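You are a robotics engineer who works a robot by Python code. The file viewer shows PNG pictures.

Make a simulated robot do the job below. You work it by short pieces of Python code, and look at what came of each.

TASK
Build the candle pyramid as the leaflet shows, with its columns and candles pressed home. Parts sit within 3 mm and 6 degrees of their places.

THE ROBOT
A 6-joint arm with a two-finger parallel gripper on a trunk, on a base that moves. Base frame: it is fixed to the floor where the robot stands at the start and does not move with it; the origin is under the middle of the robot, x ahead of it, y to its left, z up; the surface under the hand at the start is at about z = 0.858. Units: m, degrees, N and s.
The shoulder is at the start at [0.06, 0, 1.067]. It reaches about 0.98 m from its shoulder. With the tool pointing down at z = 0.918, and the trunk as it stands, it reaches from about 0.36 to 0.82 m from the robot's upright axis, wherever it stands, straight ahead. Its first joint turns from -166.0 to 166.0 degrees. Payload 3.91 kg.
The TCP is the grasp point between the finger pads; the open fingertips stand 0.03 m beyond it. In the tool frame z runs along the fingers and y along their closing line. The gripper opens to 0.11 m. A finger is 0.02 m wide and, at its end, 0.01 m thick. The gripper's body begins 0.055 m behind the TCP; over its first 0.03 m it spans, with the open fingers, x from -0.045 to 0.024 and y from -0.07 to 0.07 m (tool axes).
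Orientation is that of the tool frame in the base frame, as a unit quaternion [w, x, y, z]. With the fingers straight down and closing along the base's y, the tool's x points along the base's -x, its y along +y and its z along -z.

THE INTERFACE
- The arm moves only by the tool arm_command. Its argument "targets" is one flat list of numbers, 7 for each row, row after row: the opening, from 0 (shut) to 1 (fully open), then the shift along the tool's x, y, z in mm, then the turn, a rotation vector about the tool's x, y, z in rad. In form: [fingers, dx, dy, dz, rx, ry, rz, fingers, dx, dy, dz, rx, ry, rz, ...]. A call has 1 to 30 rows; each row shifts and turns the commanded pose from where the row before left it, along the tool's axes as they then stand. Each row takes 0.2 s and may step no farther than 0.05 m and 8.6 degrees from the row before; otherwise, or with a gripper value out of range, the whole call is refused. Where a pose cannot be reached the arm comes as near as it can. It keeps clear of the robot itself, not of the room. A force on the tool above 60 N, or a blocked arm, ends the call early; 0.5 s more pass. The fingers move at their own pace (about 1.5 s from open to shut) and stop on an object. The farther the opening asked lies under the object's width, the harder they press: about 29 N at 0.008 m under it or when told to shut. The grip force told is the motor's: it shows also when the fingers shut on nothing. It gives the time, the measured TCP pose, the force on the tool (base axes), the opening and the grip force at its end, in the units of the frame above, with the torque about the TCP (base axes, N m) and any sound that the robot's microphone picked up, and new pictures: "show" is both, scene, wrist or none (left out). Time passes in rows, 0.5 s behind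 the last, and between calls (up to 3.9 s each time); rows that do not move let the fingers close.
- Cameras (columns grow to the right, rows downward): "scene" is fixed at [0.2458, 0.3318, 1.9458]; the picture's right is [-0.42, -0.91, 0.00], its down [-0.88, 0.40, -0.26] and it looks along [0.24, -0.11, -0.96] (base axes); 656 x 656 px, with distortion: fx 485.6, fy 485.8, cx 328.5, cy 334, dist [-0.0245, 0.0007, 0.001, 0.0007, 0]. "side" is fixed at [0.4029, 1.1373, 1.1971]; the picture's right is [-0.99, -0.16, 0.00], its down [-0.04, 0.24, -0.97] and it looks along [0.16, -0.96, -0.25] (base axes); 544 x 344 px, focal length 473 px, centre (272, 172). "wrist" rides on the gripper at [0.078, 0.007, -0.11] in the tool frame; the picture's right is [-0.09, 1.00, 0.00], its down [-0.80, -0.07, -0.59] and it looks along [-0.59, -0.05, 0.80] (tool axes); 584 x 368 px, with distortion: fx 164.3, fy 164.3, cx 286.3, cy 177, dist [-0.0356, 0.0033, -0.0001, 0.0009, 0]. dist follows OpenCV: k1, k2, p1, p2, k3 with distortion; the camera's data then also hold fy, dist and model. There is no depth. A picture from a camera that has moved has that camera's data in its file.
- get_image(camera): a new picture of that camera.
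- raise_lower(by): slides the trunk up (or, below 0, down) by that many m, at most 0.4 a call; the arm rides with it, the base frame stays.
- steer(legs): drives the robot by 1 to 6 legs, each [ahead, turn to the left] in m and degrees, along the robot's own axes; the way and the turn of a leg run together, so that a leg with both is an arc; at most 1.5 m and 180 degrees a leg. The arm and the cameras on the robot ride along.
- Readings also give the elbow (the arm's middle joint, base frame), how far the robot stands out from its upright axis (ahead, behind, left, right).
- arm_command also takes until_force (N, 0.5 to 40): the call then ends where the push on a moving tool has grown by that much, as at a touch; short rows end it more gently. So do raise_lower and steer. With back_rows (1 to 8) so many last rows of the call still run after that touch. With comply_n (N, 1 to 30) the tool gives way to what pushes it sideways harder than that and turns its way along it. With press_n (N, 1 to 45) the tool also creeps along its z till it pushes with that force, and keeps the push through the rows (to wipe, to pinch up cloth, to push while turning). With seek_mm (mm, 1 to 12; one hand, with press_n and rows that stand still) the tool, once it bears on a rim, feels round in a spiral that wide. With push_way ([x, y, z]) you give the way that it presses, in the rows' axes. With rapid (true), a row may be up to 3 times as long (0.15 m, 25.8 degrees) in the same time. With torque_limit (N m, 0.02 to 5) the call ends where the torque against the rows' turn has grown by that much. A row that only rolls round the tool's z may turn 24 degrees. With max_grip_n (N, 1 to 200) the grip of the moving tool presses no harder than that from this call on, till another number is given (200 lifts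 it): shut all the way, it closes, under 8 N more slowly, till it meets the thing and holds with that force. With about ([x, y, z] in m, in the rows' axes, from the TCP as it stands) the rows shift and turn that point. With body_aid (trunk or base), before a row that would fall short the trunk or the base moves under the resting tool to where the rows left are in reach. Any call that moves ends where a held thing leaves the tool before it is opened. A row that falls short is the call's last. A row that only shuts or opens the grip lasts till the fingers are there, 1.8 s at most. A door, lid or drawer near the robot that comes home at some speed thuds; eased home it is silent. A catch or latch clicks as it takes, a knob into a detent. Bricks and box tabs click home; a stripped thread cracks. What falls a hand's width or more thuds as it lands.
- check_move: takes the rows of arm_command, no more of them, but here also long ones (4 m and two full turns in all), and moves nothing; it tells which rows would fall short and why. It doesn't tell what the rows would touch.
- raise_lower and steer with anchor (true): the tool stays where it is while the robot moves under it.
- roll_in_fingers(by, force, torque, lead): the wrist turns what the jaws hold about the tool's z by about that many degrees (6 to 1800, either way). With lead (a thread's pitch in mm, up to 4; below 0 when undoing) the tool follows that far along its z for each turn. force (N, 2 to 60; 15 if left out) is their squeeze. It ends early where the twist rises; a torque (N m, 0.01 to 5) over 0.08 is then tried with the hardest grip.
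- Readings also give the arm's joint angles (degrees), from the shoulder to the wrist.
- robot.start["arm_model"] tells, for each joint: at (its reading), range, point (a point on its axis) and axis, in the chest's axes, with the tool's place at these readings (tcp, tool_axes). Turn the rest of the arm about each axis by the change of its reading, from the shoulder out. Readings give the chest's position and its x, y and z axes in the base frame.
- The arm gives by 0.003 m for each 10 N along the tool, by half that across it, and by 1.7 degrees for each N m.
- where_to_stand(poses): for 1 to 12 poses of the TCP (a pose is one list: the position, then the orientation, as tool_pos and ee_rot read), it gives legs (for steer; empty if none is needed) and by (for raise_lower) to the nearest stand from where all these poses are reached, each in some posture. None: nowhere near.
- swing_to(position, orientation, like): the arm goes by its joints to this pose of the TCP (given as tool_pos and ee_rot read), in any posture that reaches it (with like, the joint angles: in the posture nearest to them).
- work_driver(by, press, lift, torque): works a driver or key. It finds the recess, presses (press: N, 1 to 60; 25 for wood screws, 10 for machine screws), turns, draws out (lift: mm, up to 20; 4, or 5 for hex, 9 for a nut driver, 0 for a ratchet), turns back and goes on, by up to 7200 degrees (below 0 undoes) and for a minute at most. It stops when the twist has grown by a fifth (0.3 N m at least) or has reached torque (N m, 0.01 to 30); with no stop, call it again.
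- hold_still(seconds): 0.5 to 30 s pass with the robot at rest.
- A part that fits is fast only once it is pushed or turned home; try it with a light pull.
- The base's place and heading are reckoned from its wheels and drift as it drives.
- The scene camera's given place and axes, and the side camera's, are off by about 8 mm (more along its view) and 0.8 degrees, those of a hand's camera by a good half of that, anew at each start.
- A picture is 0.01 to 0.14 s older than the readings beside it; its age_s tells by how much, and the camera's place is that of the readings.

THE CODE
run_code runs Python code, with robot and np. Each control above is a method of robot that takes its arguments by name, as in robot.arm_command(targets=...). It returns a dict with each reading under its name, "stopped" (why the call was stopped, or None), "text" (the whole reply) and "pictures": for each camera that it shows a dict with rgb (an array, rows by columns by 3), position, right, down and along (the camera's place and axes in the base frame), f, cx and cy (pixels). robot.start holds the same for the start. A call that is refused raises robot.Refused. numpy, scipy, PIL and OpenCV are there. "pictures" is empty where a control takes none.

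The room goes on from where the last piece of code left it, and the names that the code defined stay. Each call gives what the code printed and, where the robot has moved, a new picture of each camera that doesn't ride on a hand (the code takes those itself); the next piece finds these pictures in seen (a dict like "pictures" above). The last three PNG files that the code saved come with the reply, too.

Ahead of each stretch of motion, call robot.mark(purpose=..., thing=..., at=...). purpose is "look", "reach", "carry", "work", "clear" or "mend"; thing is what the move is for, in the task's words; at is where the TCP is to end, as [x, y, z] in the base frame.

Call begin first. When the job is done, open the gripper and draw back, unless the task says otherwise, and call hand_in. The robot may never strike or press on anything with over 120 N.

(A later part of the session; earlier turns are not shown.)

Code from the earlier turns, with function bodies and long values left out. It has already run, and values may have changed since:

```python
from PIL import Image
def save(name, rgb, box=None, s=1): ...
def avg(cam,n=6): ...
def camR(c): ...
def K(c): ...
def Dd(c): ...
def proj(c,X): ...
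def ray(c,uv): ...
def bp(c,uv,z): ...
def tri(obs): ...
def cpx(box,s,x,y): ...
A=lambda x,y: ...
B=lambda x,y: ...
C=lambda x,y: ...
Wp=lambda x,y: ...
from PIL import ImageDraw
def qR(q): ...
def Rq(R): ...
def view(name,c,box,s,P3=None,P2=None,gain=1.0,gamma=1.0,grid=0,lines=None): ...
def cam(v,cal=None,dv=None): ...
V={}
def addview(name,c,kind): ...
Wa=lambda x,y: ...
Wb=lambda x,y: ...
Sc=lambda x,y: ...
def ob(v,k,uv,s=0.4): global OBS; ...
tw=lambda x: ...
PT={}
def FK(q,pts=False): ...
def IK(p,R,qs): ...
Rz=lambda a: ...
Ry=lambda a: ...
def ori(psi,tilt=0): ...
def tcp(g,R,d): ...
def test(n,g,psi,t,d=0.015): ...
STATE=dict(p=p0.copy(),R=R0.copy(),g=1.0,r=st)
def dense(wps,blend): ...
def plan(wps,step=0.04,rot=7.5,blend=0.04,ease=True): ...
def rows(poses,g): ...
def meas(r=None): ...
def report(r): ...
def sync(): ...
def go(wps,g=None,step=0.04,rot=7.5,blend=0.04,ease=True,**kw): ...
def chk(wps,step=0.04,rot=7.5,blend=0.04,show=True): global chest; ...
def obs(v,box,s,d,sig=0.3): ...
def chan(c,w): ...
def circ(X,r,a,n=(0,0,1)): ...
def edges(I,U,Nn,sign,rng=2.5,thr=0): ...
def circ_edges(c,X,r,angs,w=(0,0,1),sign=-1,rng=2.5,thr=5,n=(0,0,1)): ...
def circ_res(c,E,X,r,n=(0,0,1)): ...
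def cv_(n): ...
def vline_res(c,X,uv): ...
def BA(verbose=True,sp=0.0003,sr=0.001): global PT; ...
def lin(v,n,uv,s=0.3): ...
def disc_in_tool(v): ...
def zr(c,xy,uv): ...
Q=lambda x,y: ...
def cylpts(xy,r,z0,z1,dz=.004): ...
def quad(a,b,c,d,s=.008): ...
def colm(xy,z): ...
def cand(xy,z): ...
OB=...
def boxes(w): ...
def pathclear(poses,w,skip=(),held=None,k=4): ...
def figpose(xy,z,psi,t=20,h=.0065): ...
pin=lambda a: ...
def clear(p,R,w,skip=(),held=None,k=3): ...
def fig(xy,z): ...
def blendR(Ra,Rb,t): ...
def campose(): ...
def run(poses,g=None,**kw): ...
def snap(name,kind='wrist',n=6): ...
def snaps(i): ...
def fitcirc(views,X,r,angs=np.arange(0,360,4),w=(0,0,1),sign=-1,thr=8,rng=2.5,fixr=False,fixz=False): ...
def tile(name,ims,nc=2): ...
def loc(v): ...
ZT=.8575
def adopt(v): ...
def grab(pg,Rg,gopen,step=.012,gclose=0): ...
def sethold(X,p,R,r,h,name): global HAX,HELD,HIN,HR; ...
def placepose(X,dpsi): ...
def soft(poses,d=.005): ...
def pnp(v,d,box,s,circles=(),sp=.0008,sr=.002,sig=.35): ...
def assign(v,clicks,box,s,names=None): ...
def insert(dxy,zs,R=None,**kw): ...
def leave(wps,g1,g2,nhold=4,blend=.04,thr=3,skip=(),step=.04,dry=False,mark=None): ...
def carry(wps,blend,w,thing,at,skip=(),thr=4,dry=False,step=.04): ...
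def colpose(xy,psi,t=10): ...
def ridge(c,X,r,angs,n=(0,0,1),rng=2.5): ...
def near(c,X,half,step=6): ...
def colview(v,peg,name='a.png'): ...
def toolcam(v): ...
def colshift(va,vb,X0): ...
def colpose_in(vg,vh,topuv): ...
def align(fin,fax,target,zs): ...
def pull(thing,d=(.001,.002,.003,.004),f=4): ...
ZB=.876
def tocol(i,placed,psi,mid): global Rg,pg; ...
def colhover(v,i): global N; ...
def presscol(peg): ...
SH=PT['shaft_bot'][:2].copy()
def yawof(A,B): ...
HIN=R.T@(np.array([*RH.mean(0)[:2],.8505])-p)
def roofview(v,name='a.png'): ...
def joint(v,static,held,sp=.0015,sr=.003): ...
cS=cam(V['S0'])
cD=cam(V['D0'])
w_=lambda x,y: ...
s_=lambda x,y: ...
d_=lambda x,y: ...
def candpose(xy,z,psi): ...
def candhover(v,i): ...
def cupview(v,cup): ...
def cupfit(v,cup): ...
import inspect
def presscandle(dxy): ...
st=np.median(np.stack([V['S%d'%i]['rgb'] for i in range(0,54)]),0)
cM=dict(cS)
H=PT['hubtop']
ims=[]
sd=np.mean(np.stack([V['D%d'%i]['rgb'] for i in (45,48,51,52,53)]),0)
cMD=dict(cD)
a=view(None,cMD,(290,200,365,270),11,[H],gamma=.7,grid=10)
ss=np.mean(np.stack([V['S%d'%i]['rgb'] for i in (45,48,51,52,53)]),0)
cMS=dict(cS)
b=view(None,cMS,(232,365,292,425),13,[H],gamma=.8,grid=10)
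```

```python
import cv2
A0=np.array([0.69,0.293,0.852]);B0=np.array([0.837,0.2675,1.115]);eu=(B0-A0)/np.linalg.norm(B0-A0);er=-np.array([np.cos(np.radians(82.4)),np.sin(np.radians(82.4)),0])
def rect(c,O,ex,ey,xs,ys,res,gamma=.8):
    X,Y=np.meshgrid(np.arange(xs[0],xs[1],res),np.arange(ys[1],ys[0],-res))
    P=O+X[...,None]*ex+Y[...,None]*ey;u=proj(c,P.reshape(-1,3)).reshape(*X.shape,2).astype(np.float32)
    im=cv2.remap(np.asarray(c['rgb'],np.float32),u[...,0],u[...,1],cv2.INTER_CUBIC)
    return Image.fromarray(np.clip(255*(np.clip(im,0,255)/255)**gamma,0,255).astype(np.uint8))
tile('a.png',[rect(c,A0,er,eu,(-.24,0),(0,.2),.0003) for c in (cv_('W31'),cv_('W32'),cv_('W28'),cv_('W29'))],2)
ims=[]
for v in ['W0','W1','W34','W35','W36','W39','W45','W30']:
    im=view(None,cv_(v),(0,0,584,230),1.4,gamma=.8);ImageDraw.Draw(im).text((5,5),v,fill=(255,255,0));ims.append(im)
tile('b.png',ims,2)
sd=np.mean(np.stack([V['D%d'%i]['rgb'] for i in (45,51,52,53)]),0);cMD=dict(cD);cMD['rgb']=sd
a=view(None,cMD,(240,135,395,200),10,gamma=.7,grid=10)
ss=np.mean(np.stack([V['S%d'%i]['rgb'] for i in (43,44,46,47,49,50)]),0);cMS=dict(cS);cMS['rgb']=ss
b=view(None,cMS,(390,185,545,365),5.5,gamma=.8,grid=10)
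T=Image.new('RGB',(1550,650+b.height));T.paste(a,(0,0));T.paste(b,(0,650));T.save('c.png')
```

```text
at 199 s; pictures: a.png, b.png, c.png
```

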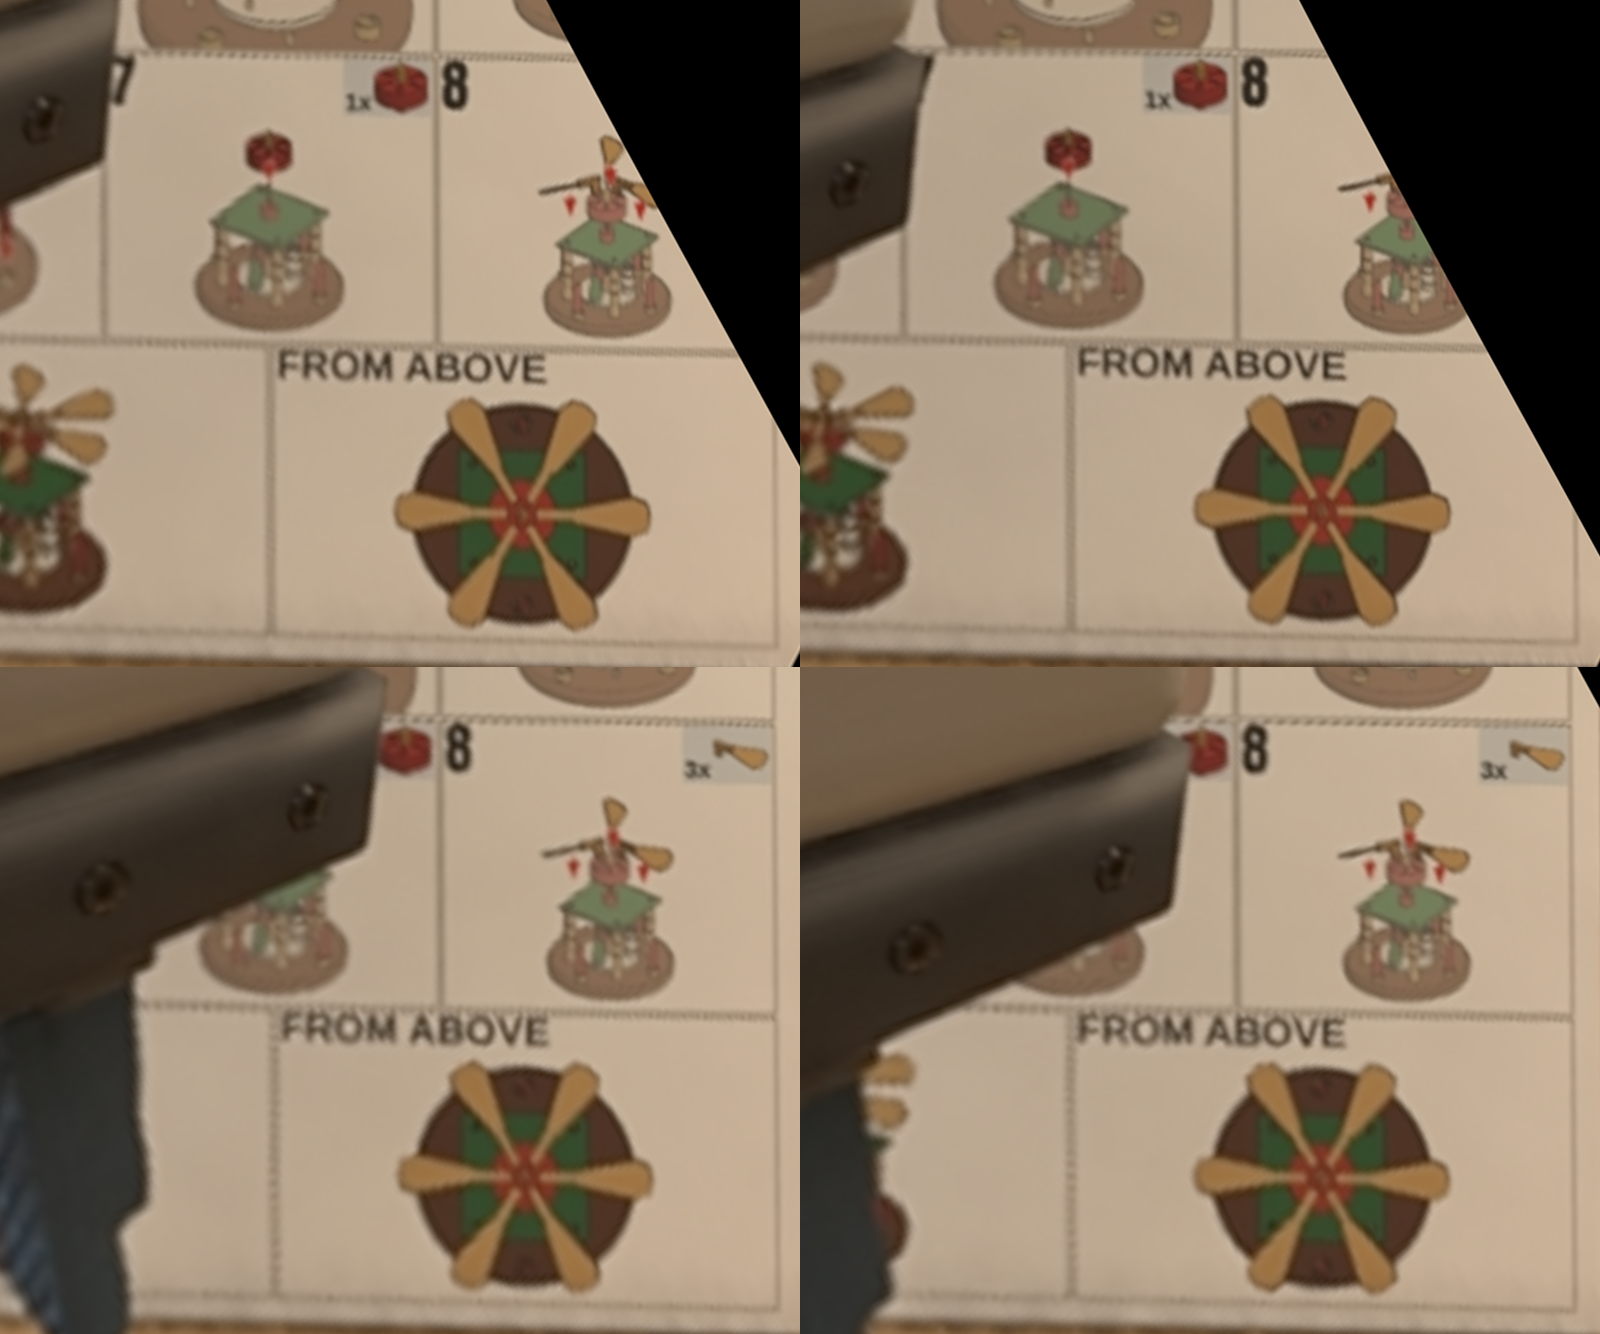

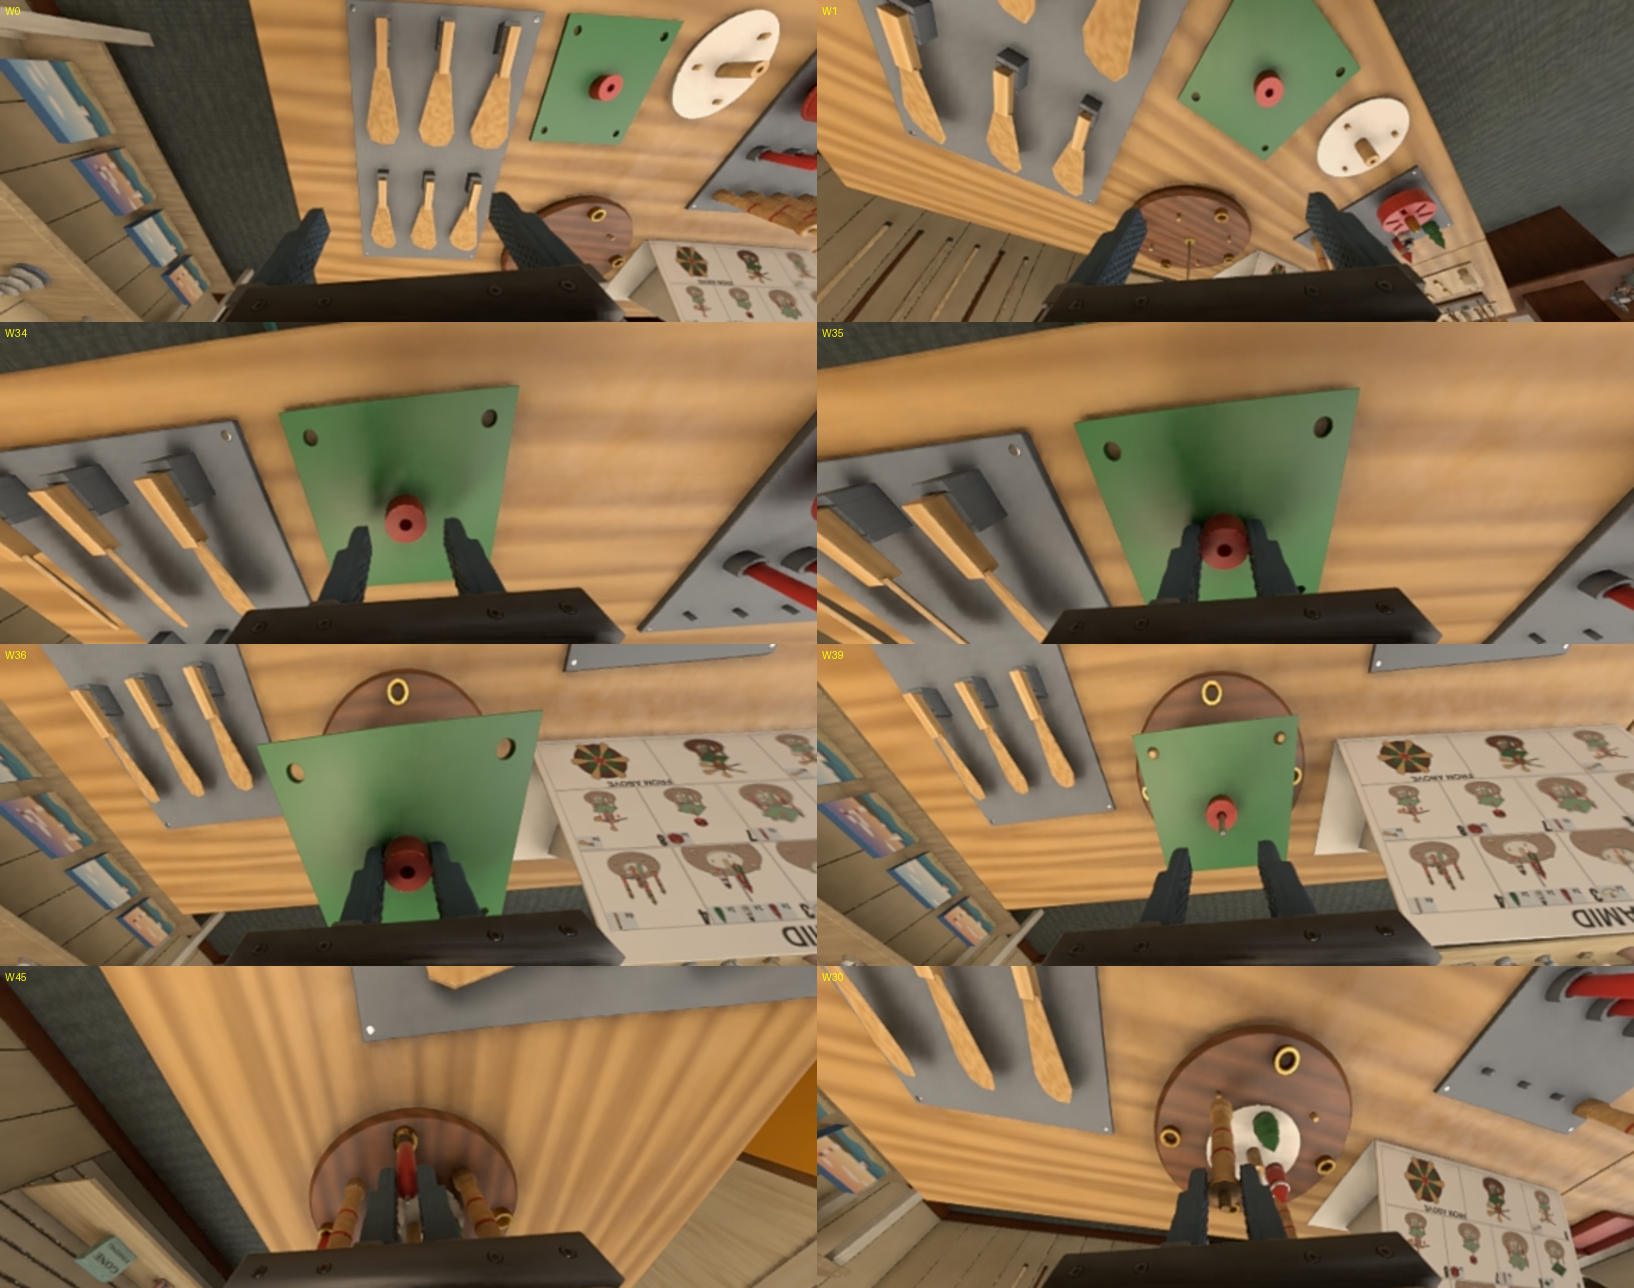

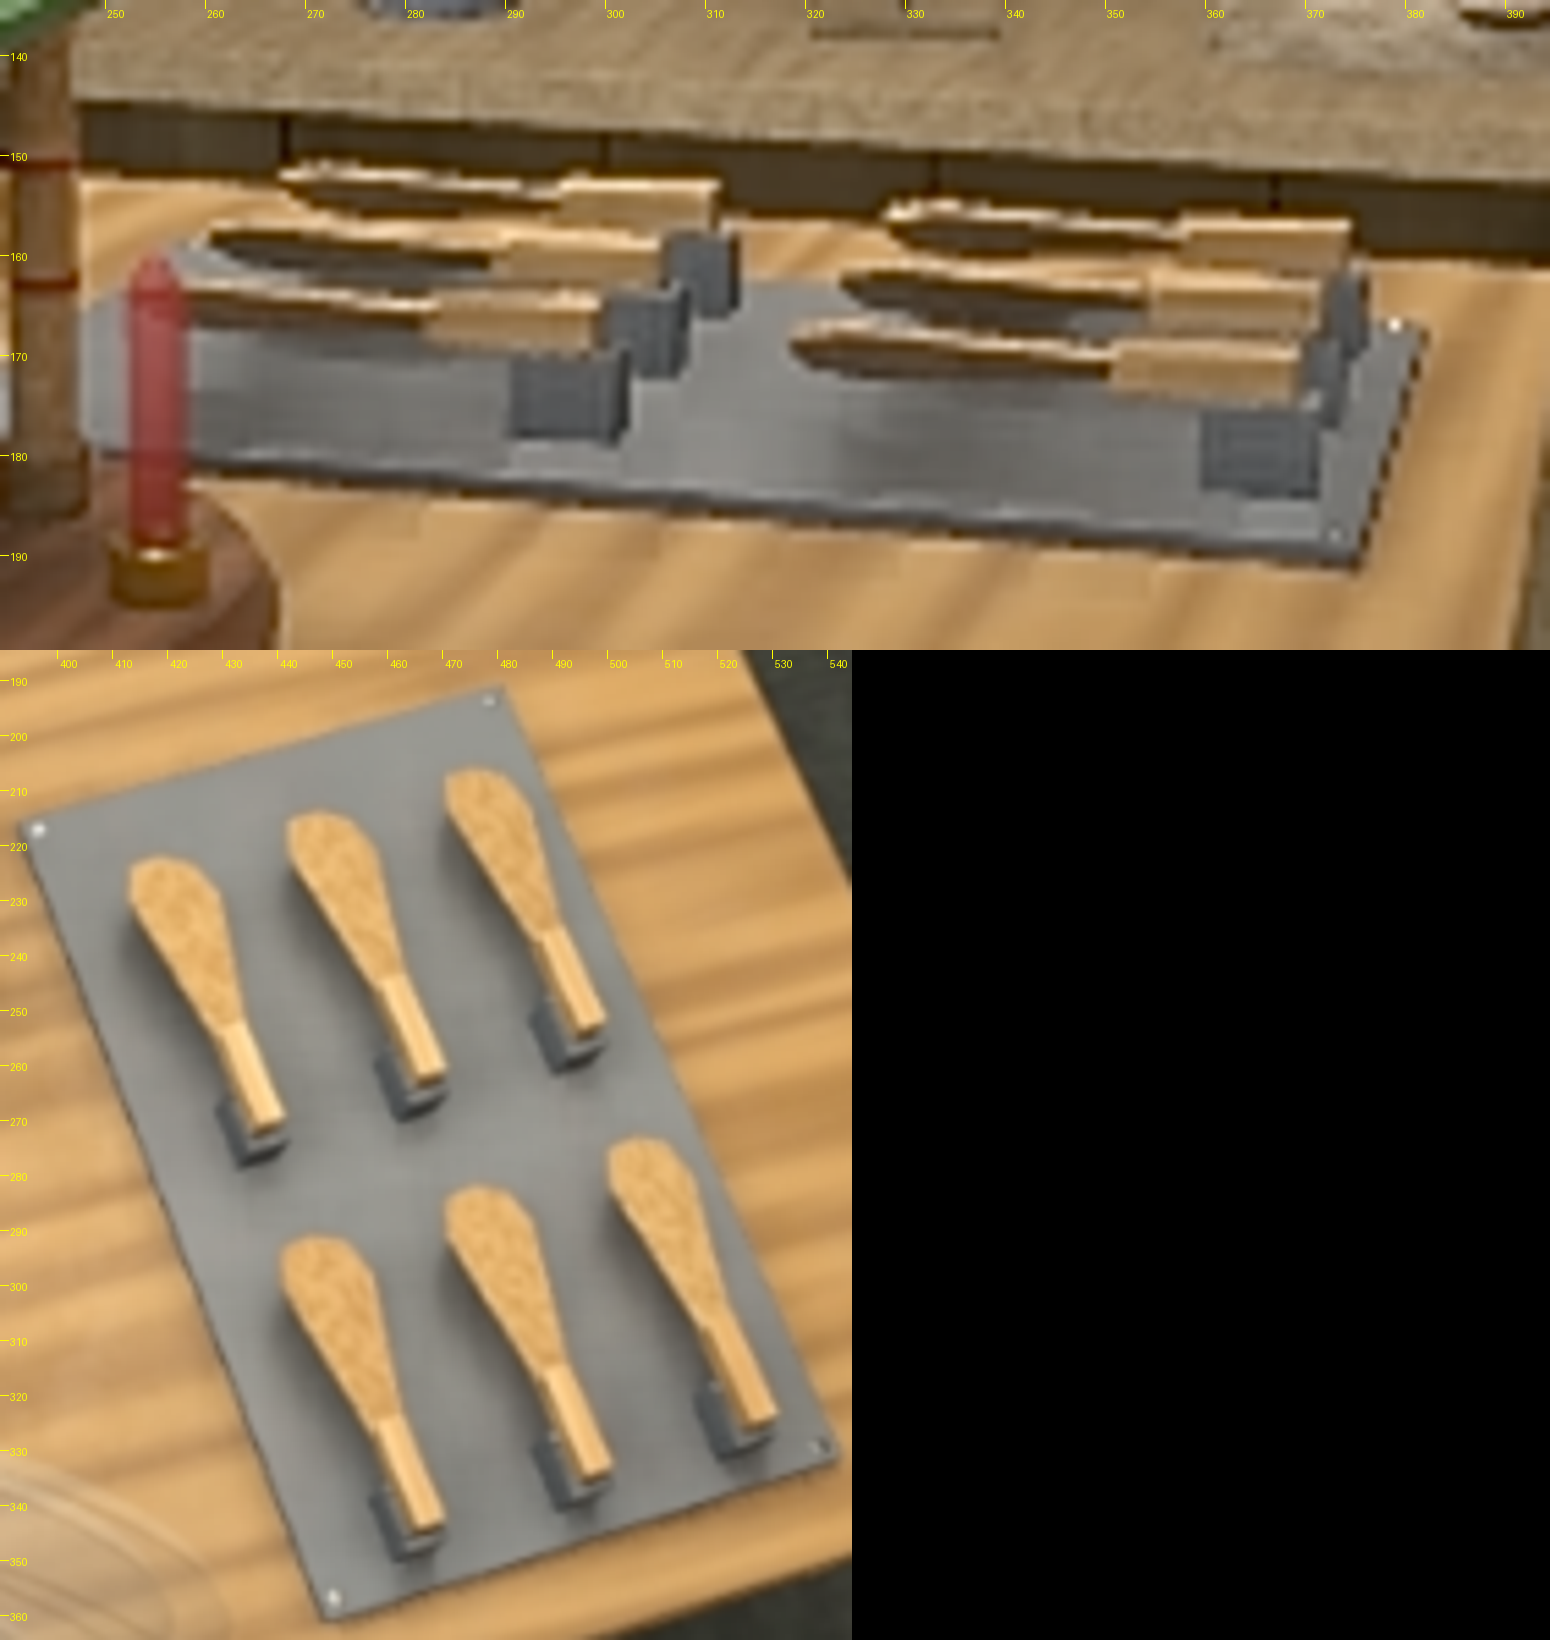

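```python
H=PT['hubtop'].copy()
OB['hub']=np.vstack([np.array([[H[0]+r*np.cos(a),H[1]+r*np.sin(a),z] for a in np.radians(np.arange(0,360,8)) for r,z in [(.039,.909),(.03,.909),(.02,.909),(.012,.909),(.039,.895),(.039,.878)]]),
  np.array([[H[0]+r*np.cos(a),H[1]+r*np.sin(a),z] for a in np.radians(np.arange(0,360,20)) for r,z in [(.0075,.912),(.0075,.92),(.0075,.929),(.004,.935),(.0,.94)]])])
p0,R0=STATE['p'].copy(),STATE['R'].copy()
pg,Rg=np.array([H[0],H[1],.9425]),ori(-7.6,0)
wps=[(p0+[0,0,.085],R0),(np.array([.62,.29,1.055]),ori(-72,0)),(pg+[.01,-.005,.10],Rg),(pg+[0,0,.05],Rg),(pg+[0,0,.025],Rg)]
robot.mark(purpose='clear',thing='candle',at=[float(x) for x in p0+[0,0,.085]])
poses,G=leave(wps,.26,.33,blend=.03,skip=['cand_left'],mark=dict(purpose='reach',thing='hub',at=[float(x) for x in pg]))
snaps(54)
def hublines(C,yaw=82.4,zt=0):
    L=[circ(C,.039,np.arange(0,361,5))]
    for k in range(6):
        a=np.radians(yaw+60*k);e=np.array([np.cos(a),np.sin(a),0]);n=np.array([-e[1],e[0],0])
        L.append(np.array([C+e*r+n*t for r,t in [(.014,-.003),(.033,-.003),(.033,.003),(.014,.003),(.014,-.003)]]))
    return L
view('a.png',cv_('W54'),(225,75,355,195),9,[H],grid=10,gamma=.7,lines=hublines(np.array([H[0],H[1],.909])))
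```

```text
18 [(11.4, 'roof', 'body', 0), (13.6, 'hub', 'tip+', 17), (17.1, 'cpegBL', 'body', 0), (17.2, 'cpegFL', 'body', 0), (41.3, 'leaf', 'body', 0)]
ik 0.0 [-47.  35.  64.  -0.  36.  54.] [-18.  60. 103.   0.  62. 116.] max step [3. 4. 6. 0. 4. 5.]
t 204.2 stop None pos [0.4296 0.3968 0.9691] err mm [ 2.1 -0.5  1.6] rot [-0.01 -0.11 -0.08] F [0.2, -0.4, -0.3] T [0.0, 0.02, 0.01] w 0.0365 0.0 q [-47.1, 41.1, 0.0, 102.4, -0.1, 36.3, 54.9]
   >> joints allow a turn about the tool's z of: [110.0, -220.0]
   est [0.4283 0.3973 0.9681]
at 204 s; pictures: scene, side, a.png
```

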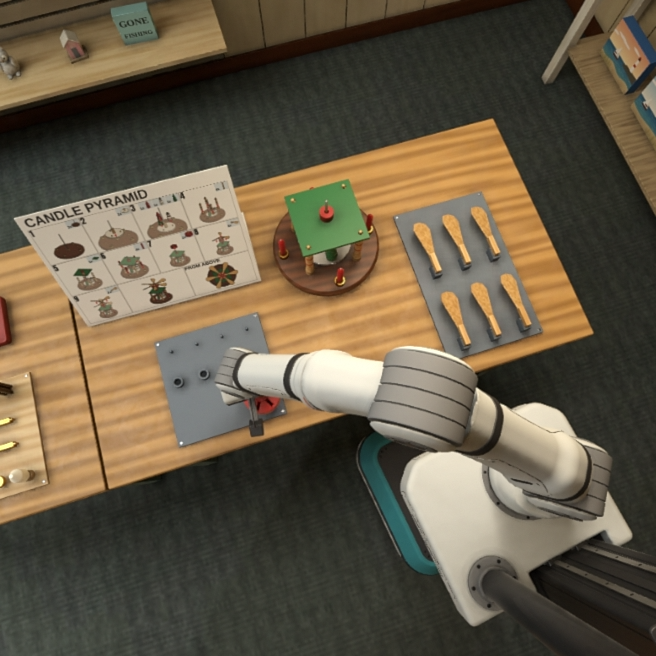

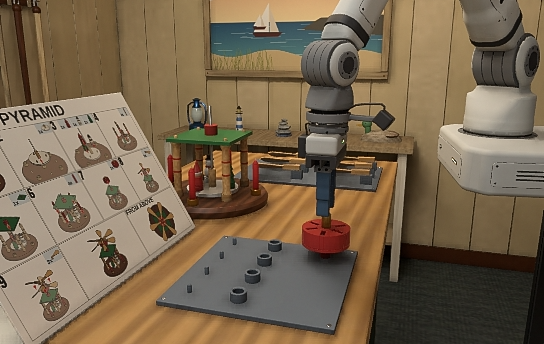

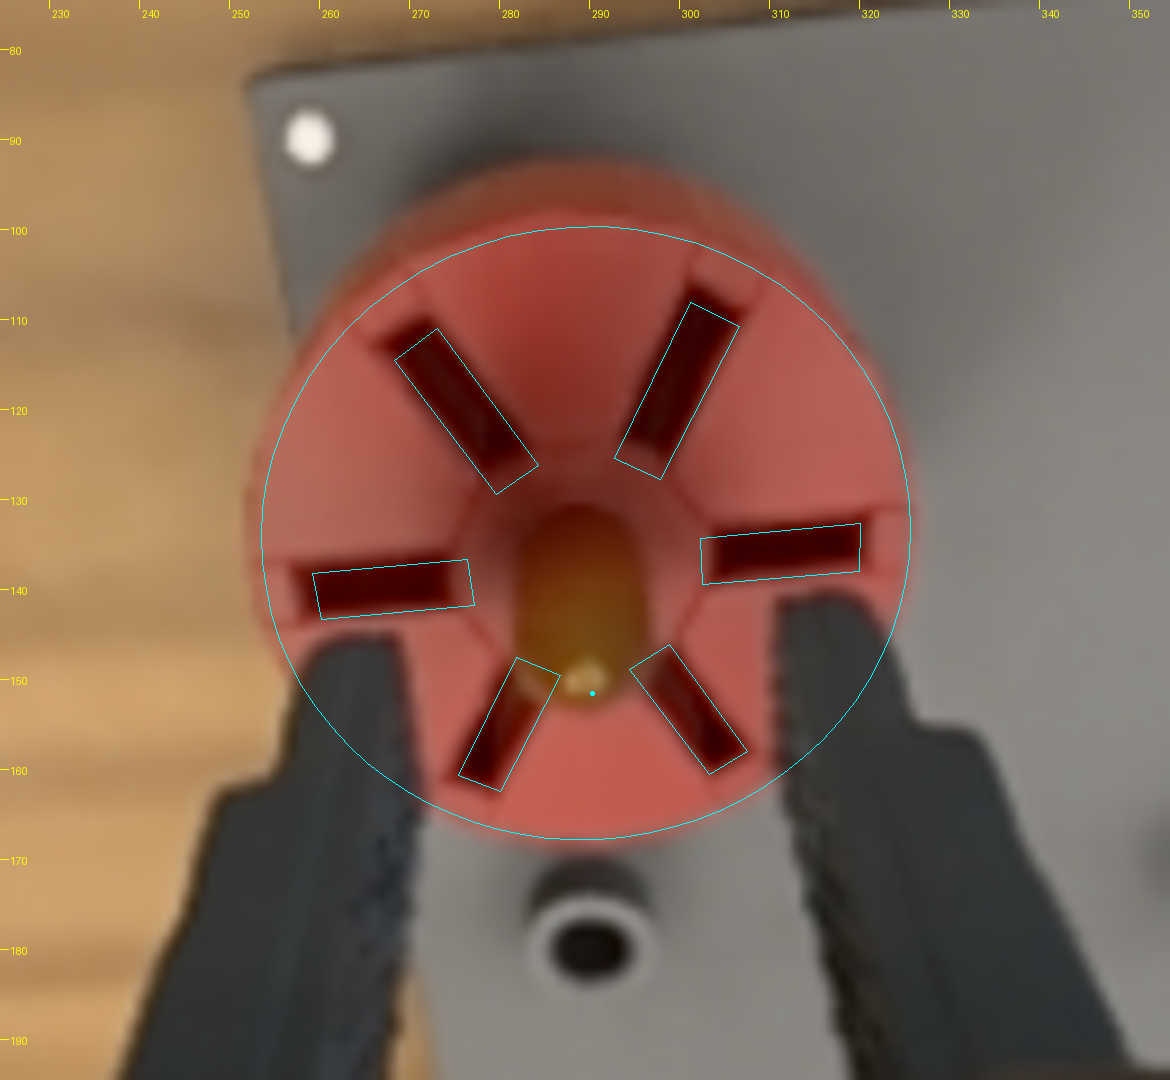

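```python
ex=np.array([1.,0,0]);ey=np.array([0,1.,0])
def topview(c,C,h,res=.0002,yaw=0,gamma=.7):
    a=np.radians(yaw);e=np.array([np.cos(a),np.sin(a),0]);n=np.array([-e[1],e[0],0])
    im=rect(c,np.array(C,float),e,n,(-h,h),(-h,h),res,gamma);return im
ims=[]
for v in ['W13','W14','W40','W43','W54']:
    im=topview(cv_(v),[H[0],H[1],.909],.05,.0002,82.4);d=ImageDraw.Draw(im);d.text((5,5),v,fill=(255,255,0))
    for t in range(0,501,50): d.line([t,245,t,255],fill=(0,255,255));d.line([245,t,255,t],fill=(0,255,255))
    ims.append(im)
ims.append(topview(cMS if False else dict(cS,rgb=np.mean([V['S%d'%i]['rgb'] for i in (45,48,51,52,53)],0)),[H[0],H[1],.909],.05,.0002,82.4))
tile('a.png',ims,3)
view('b.png',cv_('W13'),(120,0,420,200),5,gamma=.6)
```

```text
at 204 s; pictures: a.png, b.png
```

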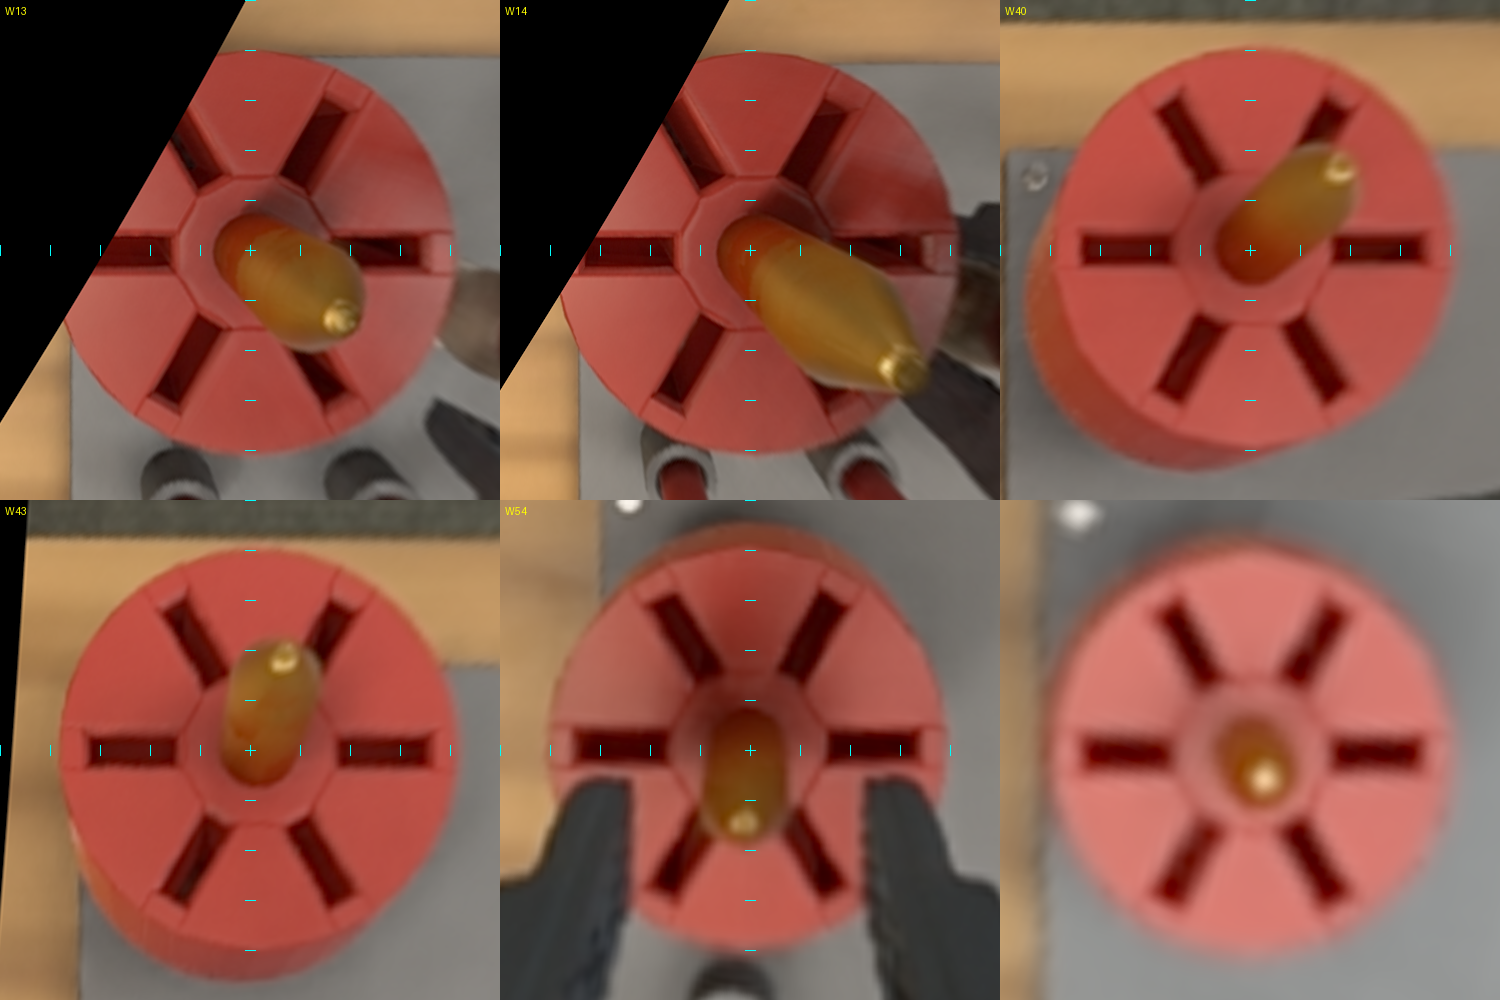

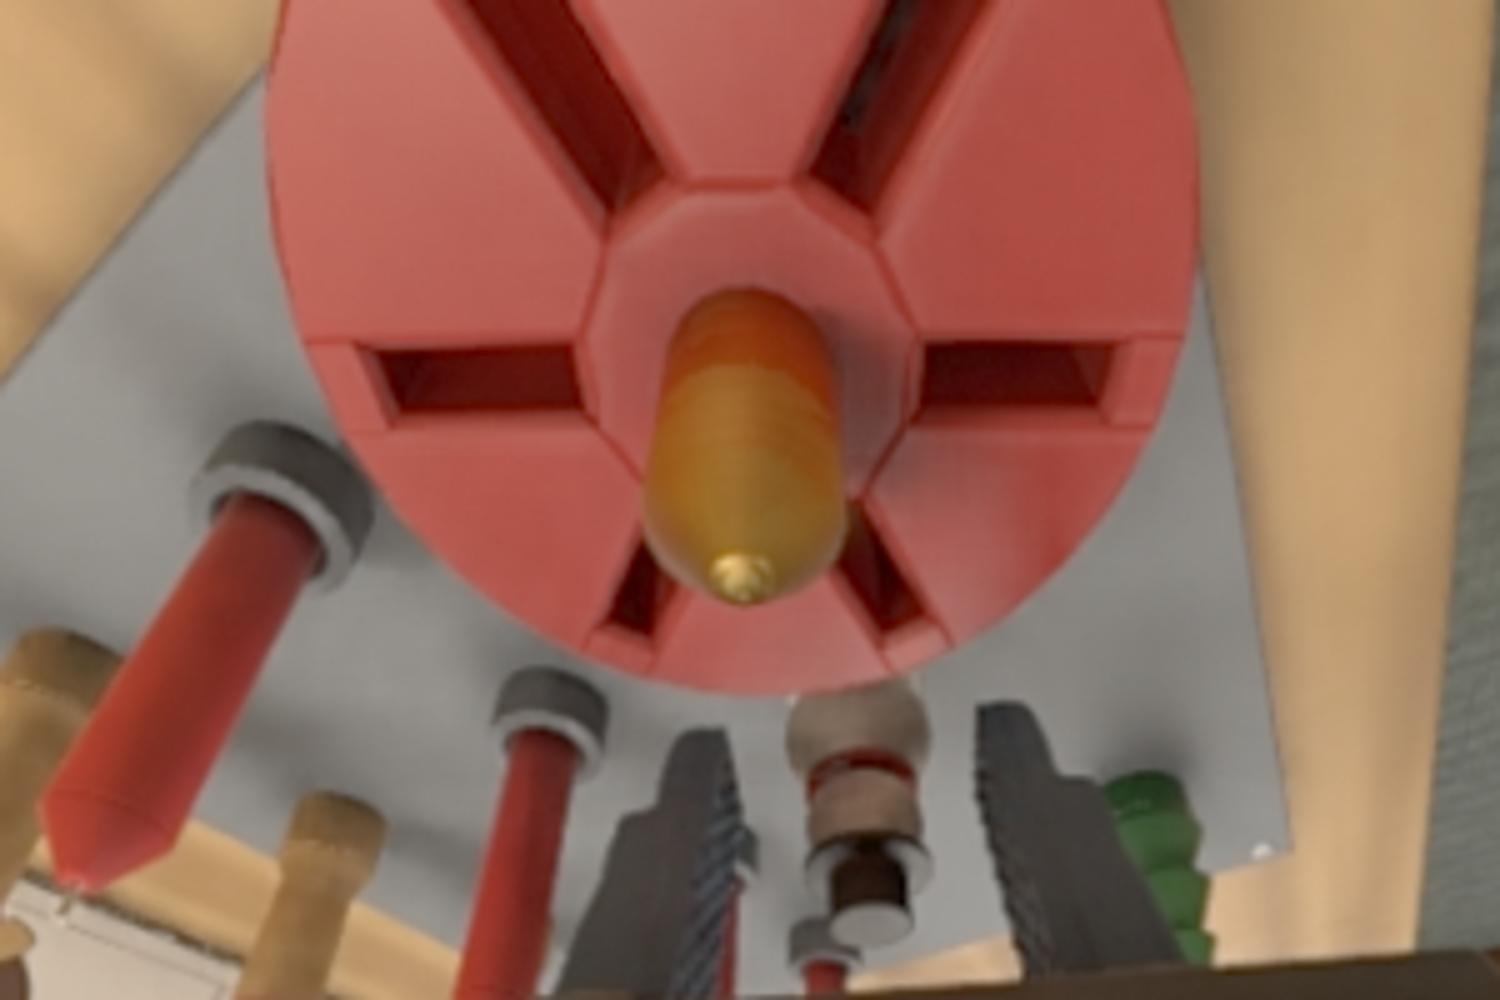

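```python
from scipy.optimize import least_squares
from scipy.special import erf
from scipy.ndimage import map_coordinates
def samp(c,P,ch=0):
    u=proj(c,P);return map_coordinates(np.asarray(c['rgb'],float)[...,ch],[u[:,1],u[:,0]],order=3,mode='nearest')
def hubfit(c,C,yaw,slots,freez=False,sig=.0008,rr=(.0125,.0375),verbose=True):
    r_,t_=np.meshgrid(np.arange(rr[0],rr[1],.0005),np.arange(-.006,.0061,.0005));r_=r_.ravel();t_=t_.ravel()
    bx=lambda x,a,b:.5*(erf((x-a)/sig/1.414)-erf((x-b)/sig/1.414))
    M=np.c_[np.ones_like(r_),r_-.025,t_,bx(r_,.0163,.0337)*bx(t_,-.003,.003)];Pm=np.linalg.pinv(M)
    def res(x):
        Cc=np.array(C,float)+[x[0]*1e-3,x[1]*1e-3,x[3]*1e-3 if freez else 0];out=[]
        for k in slots:
            a=np.radians(yaw+x[2]+60*k);e=np.array([np.cos(a),np.sin(a),0]);n=np.array([-e[1],e[0],0])
            I=samp(c,Cc+r_[:,None]*e+t_[:,None]*n);co=Pm@I;out.append((I-M@co)/max(abs(co[3]),25))
        return np.concatenate(out)
    s=least_squares(res,np.zeros(4 if freez else 3),diff_step=None,x_scale=1,jac=lambda x:np.stack([(res(x+d*.1)-res(x-d*.1))/.2 for d in np.eye(len(x))],1),loss='soft_l1',f_scale=.2)
    x=s.x;Cc=np.array(C,float)+[x[0]*1e-3,x[1]*1e-3,x[3]*1e-3 if freez else 0]
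    if verbose: print('hub',np.round(Cc,4),'yaw %.2f'%(yaw+x[2]),'rms %.3f'%np.sqrt(np.mean(s.fun**2)))
    return Cc,yaw+x[2]
def hublines(C,yaw=82.4):
    C=np.array(C,float);L=[circ(C,.040,np.arange(0,361,5))]
    for k in range(6):
        a=np.radians(yaw+60*k);e=np.array([np.cos(a),np.sin(a),0]);n=np.array([-e[1],e[0],0])
        L.append(np.array([C+e*r+n*t for r,t in [(.0163,-.003),(.0337,-.003),(.0337,.003),(.0163,.003),(.0163,-.003)]]))
    return L
C0=np.array([H[0],H[1],.909])
hubfit(cv_('W54'),C0,82.4,[0,1,2,3],freez=True)
Ch,yh=hubfit(cv_('W54'),C0,82.4,[0,1,2,3])
hubfit(cv_('W40'),C0,82.4,[0,2,3,4,5],freez=True)
hubfit(dict(cS,rgb=V['S53']['rgb']),C0,82.4,range(6),sig=.0013)
adopt('W54')
pg,Rg=np.array([Ch[0],Ch[1],.9425]),ori(-7.6,0)
r=grab(pg,Rg,.33)
snaps(55)
Ch2,yh2=hubfit(cv_('W55'),Ch,yh,[1,2],freez=False)
print(V['W55']['p'])
a=view(None,cv_('W55'),(225,75,355,195),7,[H],grid=10,gamma=.7,lines=hublines(Ch2,yh2))
b=view(None,dict(cD,rgb=V['D55']['rgb']),(290,185,365,270),10,[H],gamma=.7,grid=10)
tile('a.png',[a,b],2)
```

```text
hub [0.425  0.3972 0.9126] yaw 82.38 rms 0.134
hub [0.4265 0.3971 0.909 ] yaw 82.42 rms 0.143
hub [0.4285 0.3961 0.9119] yaw 82.34 rms 0.101
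hub [0.4282 0.3975 0.909 ] yaw 82.12 rms 0.071
t 206.2 stop None pos [0.4274 0.3972 0.9422] err mm [ 0.9  0.1 -0.3] rot [-0.12 -0.11 -0.08] F [0.5, 0.3, 0.4] T [0.0, -0.03, 0.0] w 0.0147 29.1 q [-47.2, 43.9, 0.0, 102.6, -0.1, 33.3, 55.0]
   >> joints allow a turn about the tool's z of: [110.0, -220.0]
   est [0.427  0.3973 0.9422]
hub [0.4274 0.3977 0.909 ] yaw 82.83 rms 0.182
[0.427  0.3973 0.9422]
at 206 s; pictures: scene, side, a.png
```

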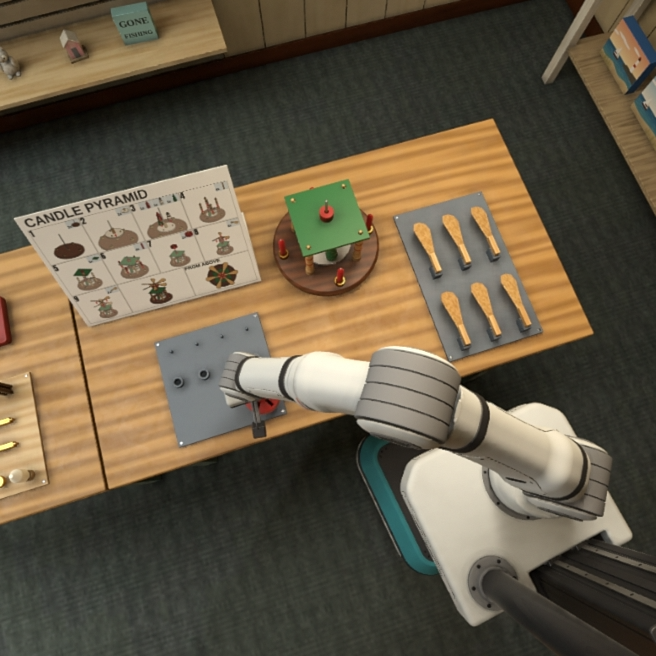

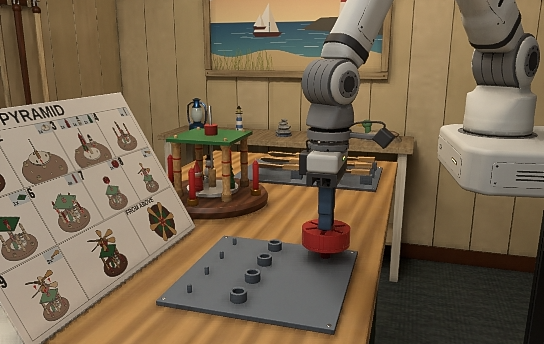

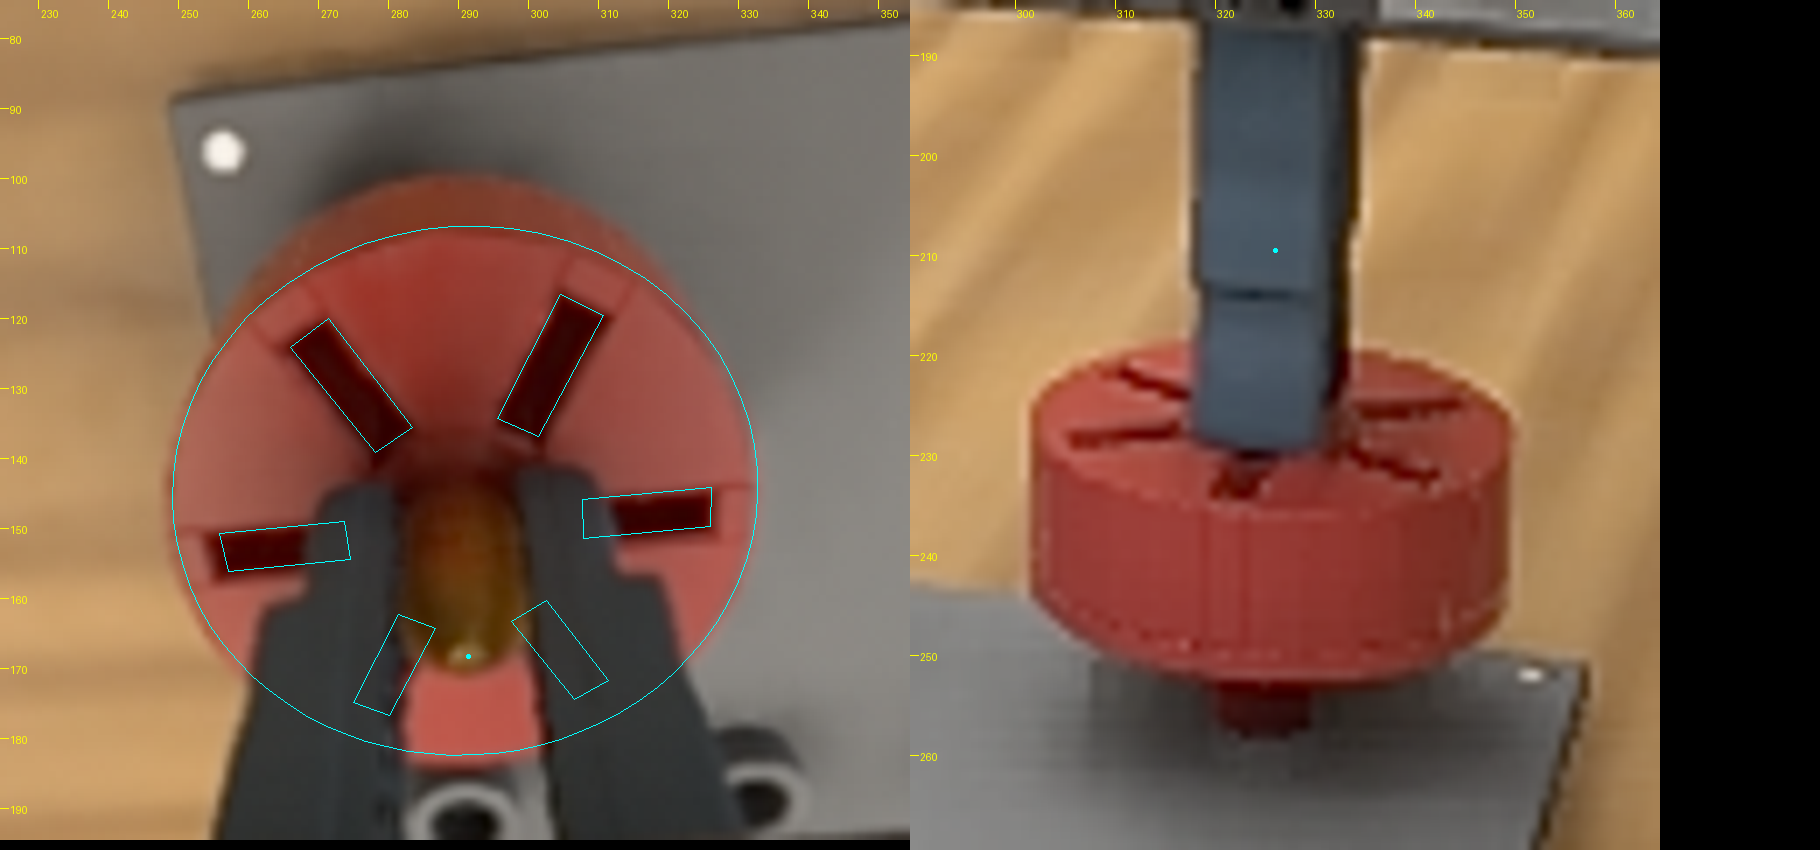

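```python
p,R=STATE['p'].copy(),STATE['R'].copy()
sethold([.4275,.3974,ZT],p,R,.04/.9,.0515,'hub')
pp,Rp=placepose([SH[0],SH[1],1.086],0)
wps=[(p+[0,0,.13],R),(np.array([.56,.26,1.18]),Rp),(pp+[0,0,.025],Rp),(pp,Rp)]
ok=carry(wps,.045,.0147,'hub',pp-[0,0,.04])
if ok:
    snaps(56);p,R=loc('W56');X=p+R@HIN;print(X)
    a=view(None,cv_('W56'),(190,40,390,210),5,[PT[n] for n in PT if n.startswith(('cup','bs','scr','cpeg','pin'))],grid=10,gamma=.7,lines=hublines(X+[0,0,.0515],82.4))
    b=view(None,dict(cD,rgb=V['D56']['rgb']),(180,60,245,145),10,[X,[SH[0],SH[1],1.074]],gamma=.7,grid=10)
    tile('a.png',[a,b],2)
print(list(PT.keys()))
```

```text
in hand [-0.0005  0.0001  0.0847]
17 [(12.0, 'shaft', 'held', 16), (38.5, 'hold4', 'held', 0), (40.5, 'hold3', 'held', 0), (56.0, 'roof', 'held', 16), (74.0, 'cpegBR', 'held', 16), (74.0, 'cpegFR', 'held', 16)]
ik 0.0 [-47.  27.  66.  -0.  34.  18.] [-10.  43. 103.  -0.  74.  55.] max step [4. 4. 6. 0. 4. 4.]
t 210.0 stop None pos [0.7018 0.1142 1.1703] err mm [-0.5  0.6 -0.4] rot [-0.12 -0.08 -0.05] F [-0.4, -0.3, -0.6] T [0.05, 0.0, -0.01] w 0.0147 28.5 q [-10.0, 40.2, 0.0, 67.9, 0.0, 71.9, 17.7]
   >> joints allow a turn about the tool's z of: [150.0, -190.0]
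   est [0.7021 0.1137 1.1704]
[0.7026 0.1136 1.0857]
['bs1', 'bs2', 'bs3', 'bs4', 'cand1', 'cand2', 'cand3', 'cand4', 'col1top', 'col2top', 'col3top', 'col4top', 'cupback', 'cupfront', 'cupleft', 'cupright', 'hubtop', 'pegBL', 'pegBR', 'pegFL', 'pegFR', 'pinB', 'pinF', 'pinR', 'rc1', 'rc2', 'rc3', 'rc4', 'rh1', 'rh2', 'rh3', 'rh4', 'roof_top', 'santarim', 'santatop', 'scrA', 'scrB', 'scrC', 'shaft_bot', 'shaft_top', 'snowtop', 'tA', 'tB', 'tC', 'treetop', 'tt_top']
at 210 s; pictures: scene, side, a.png
```

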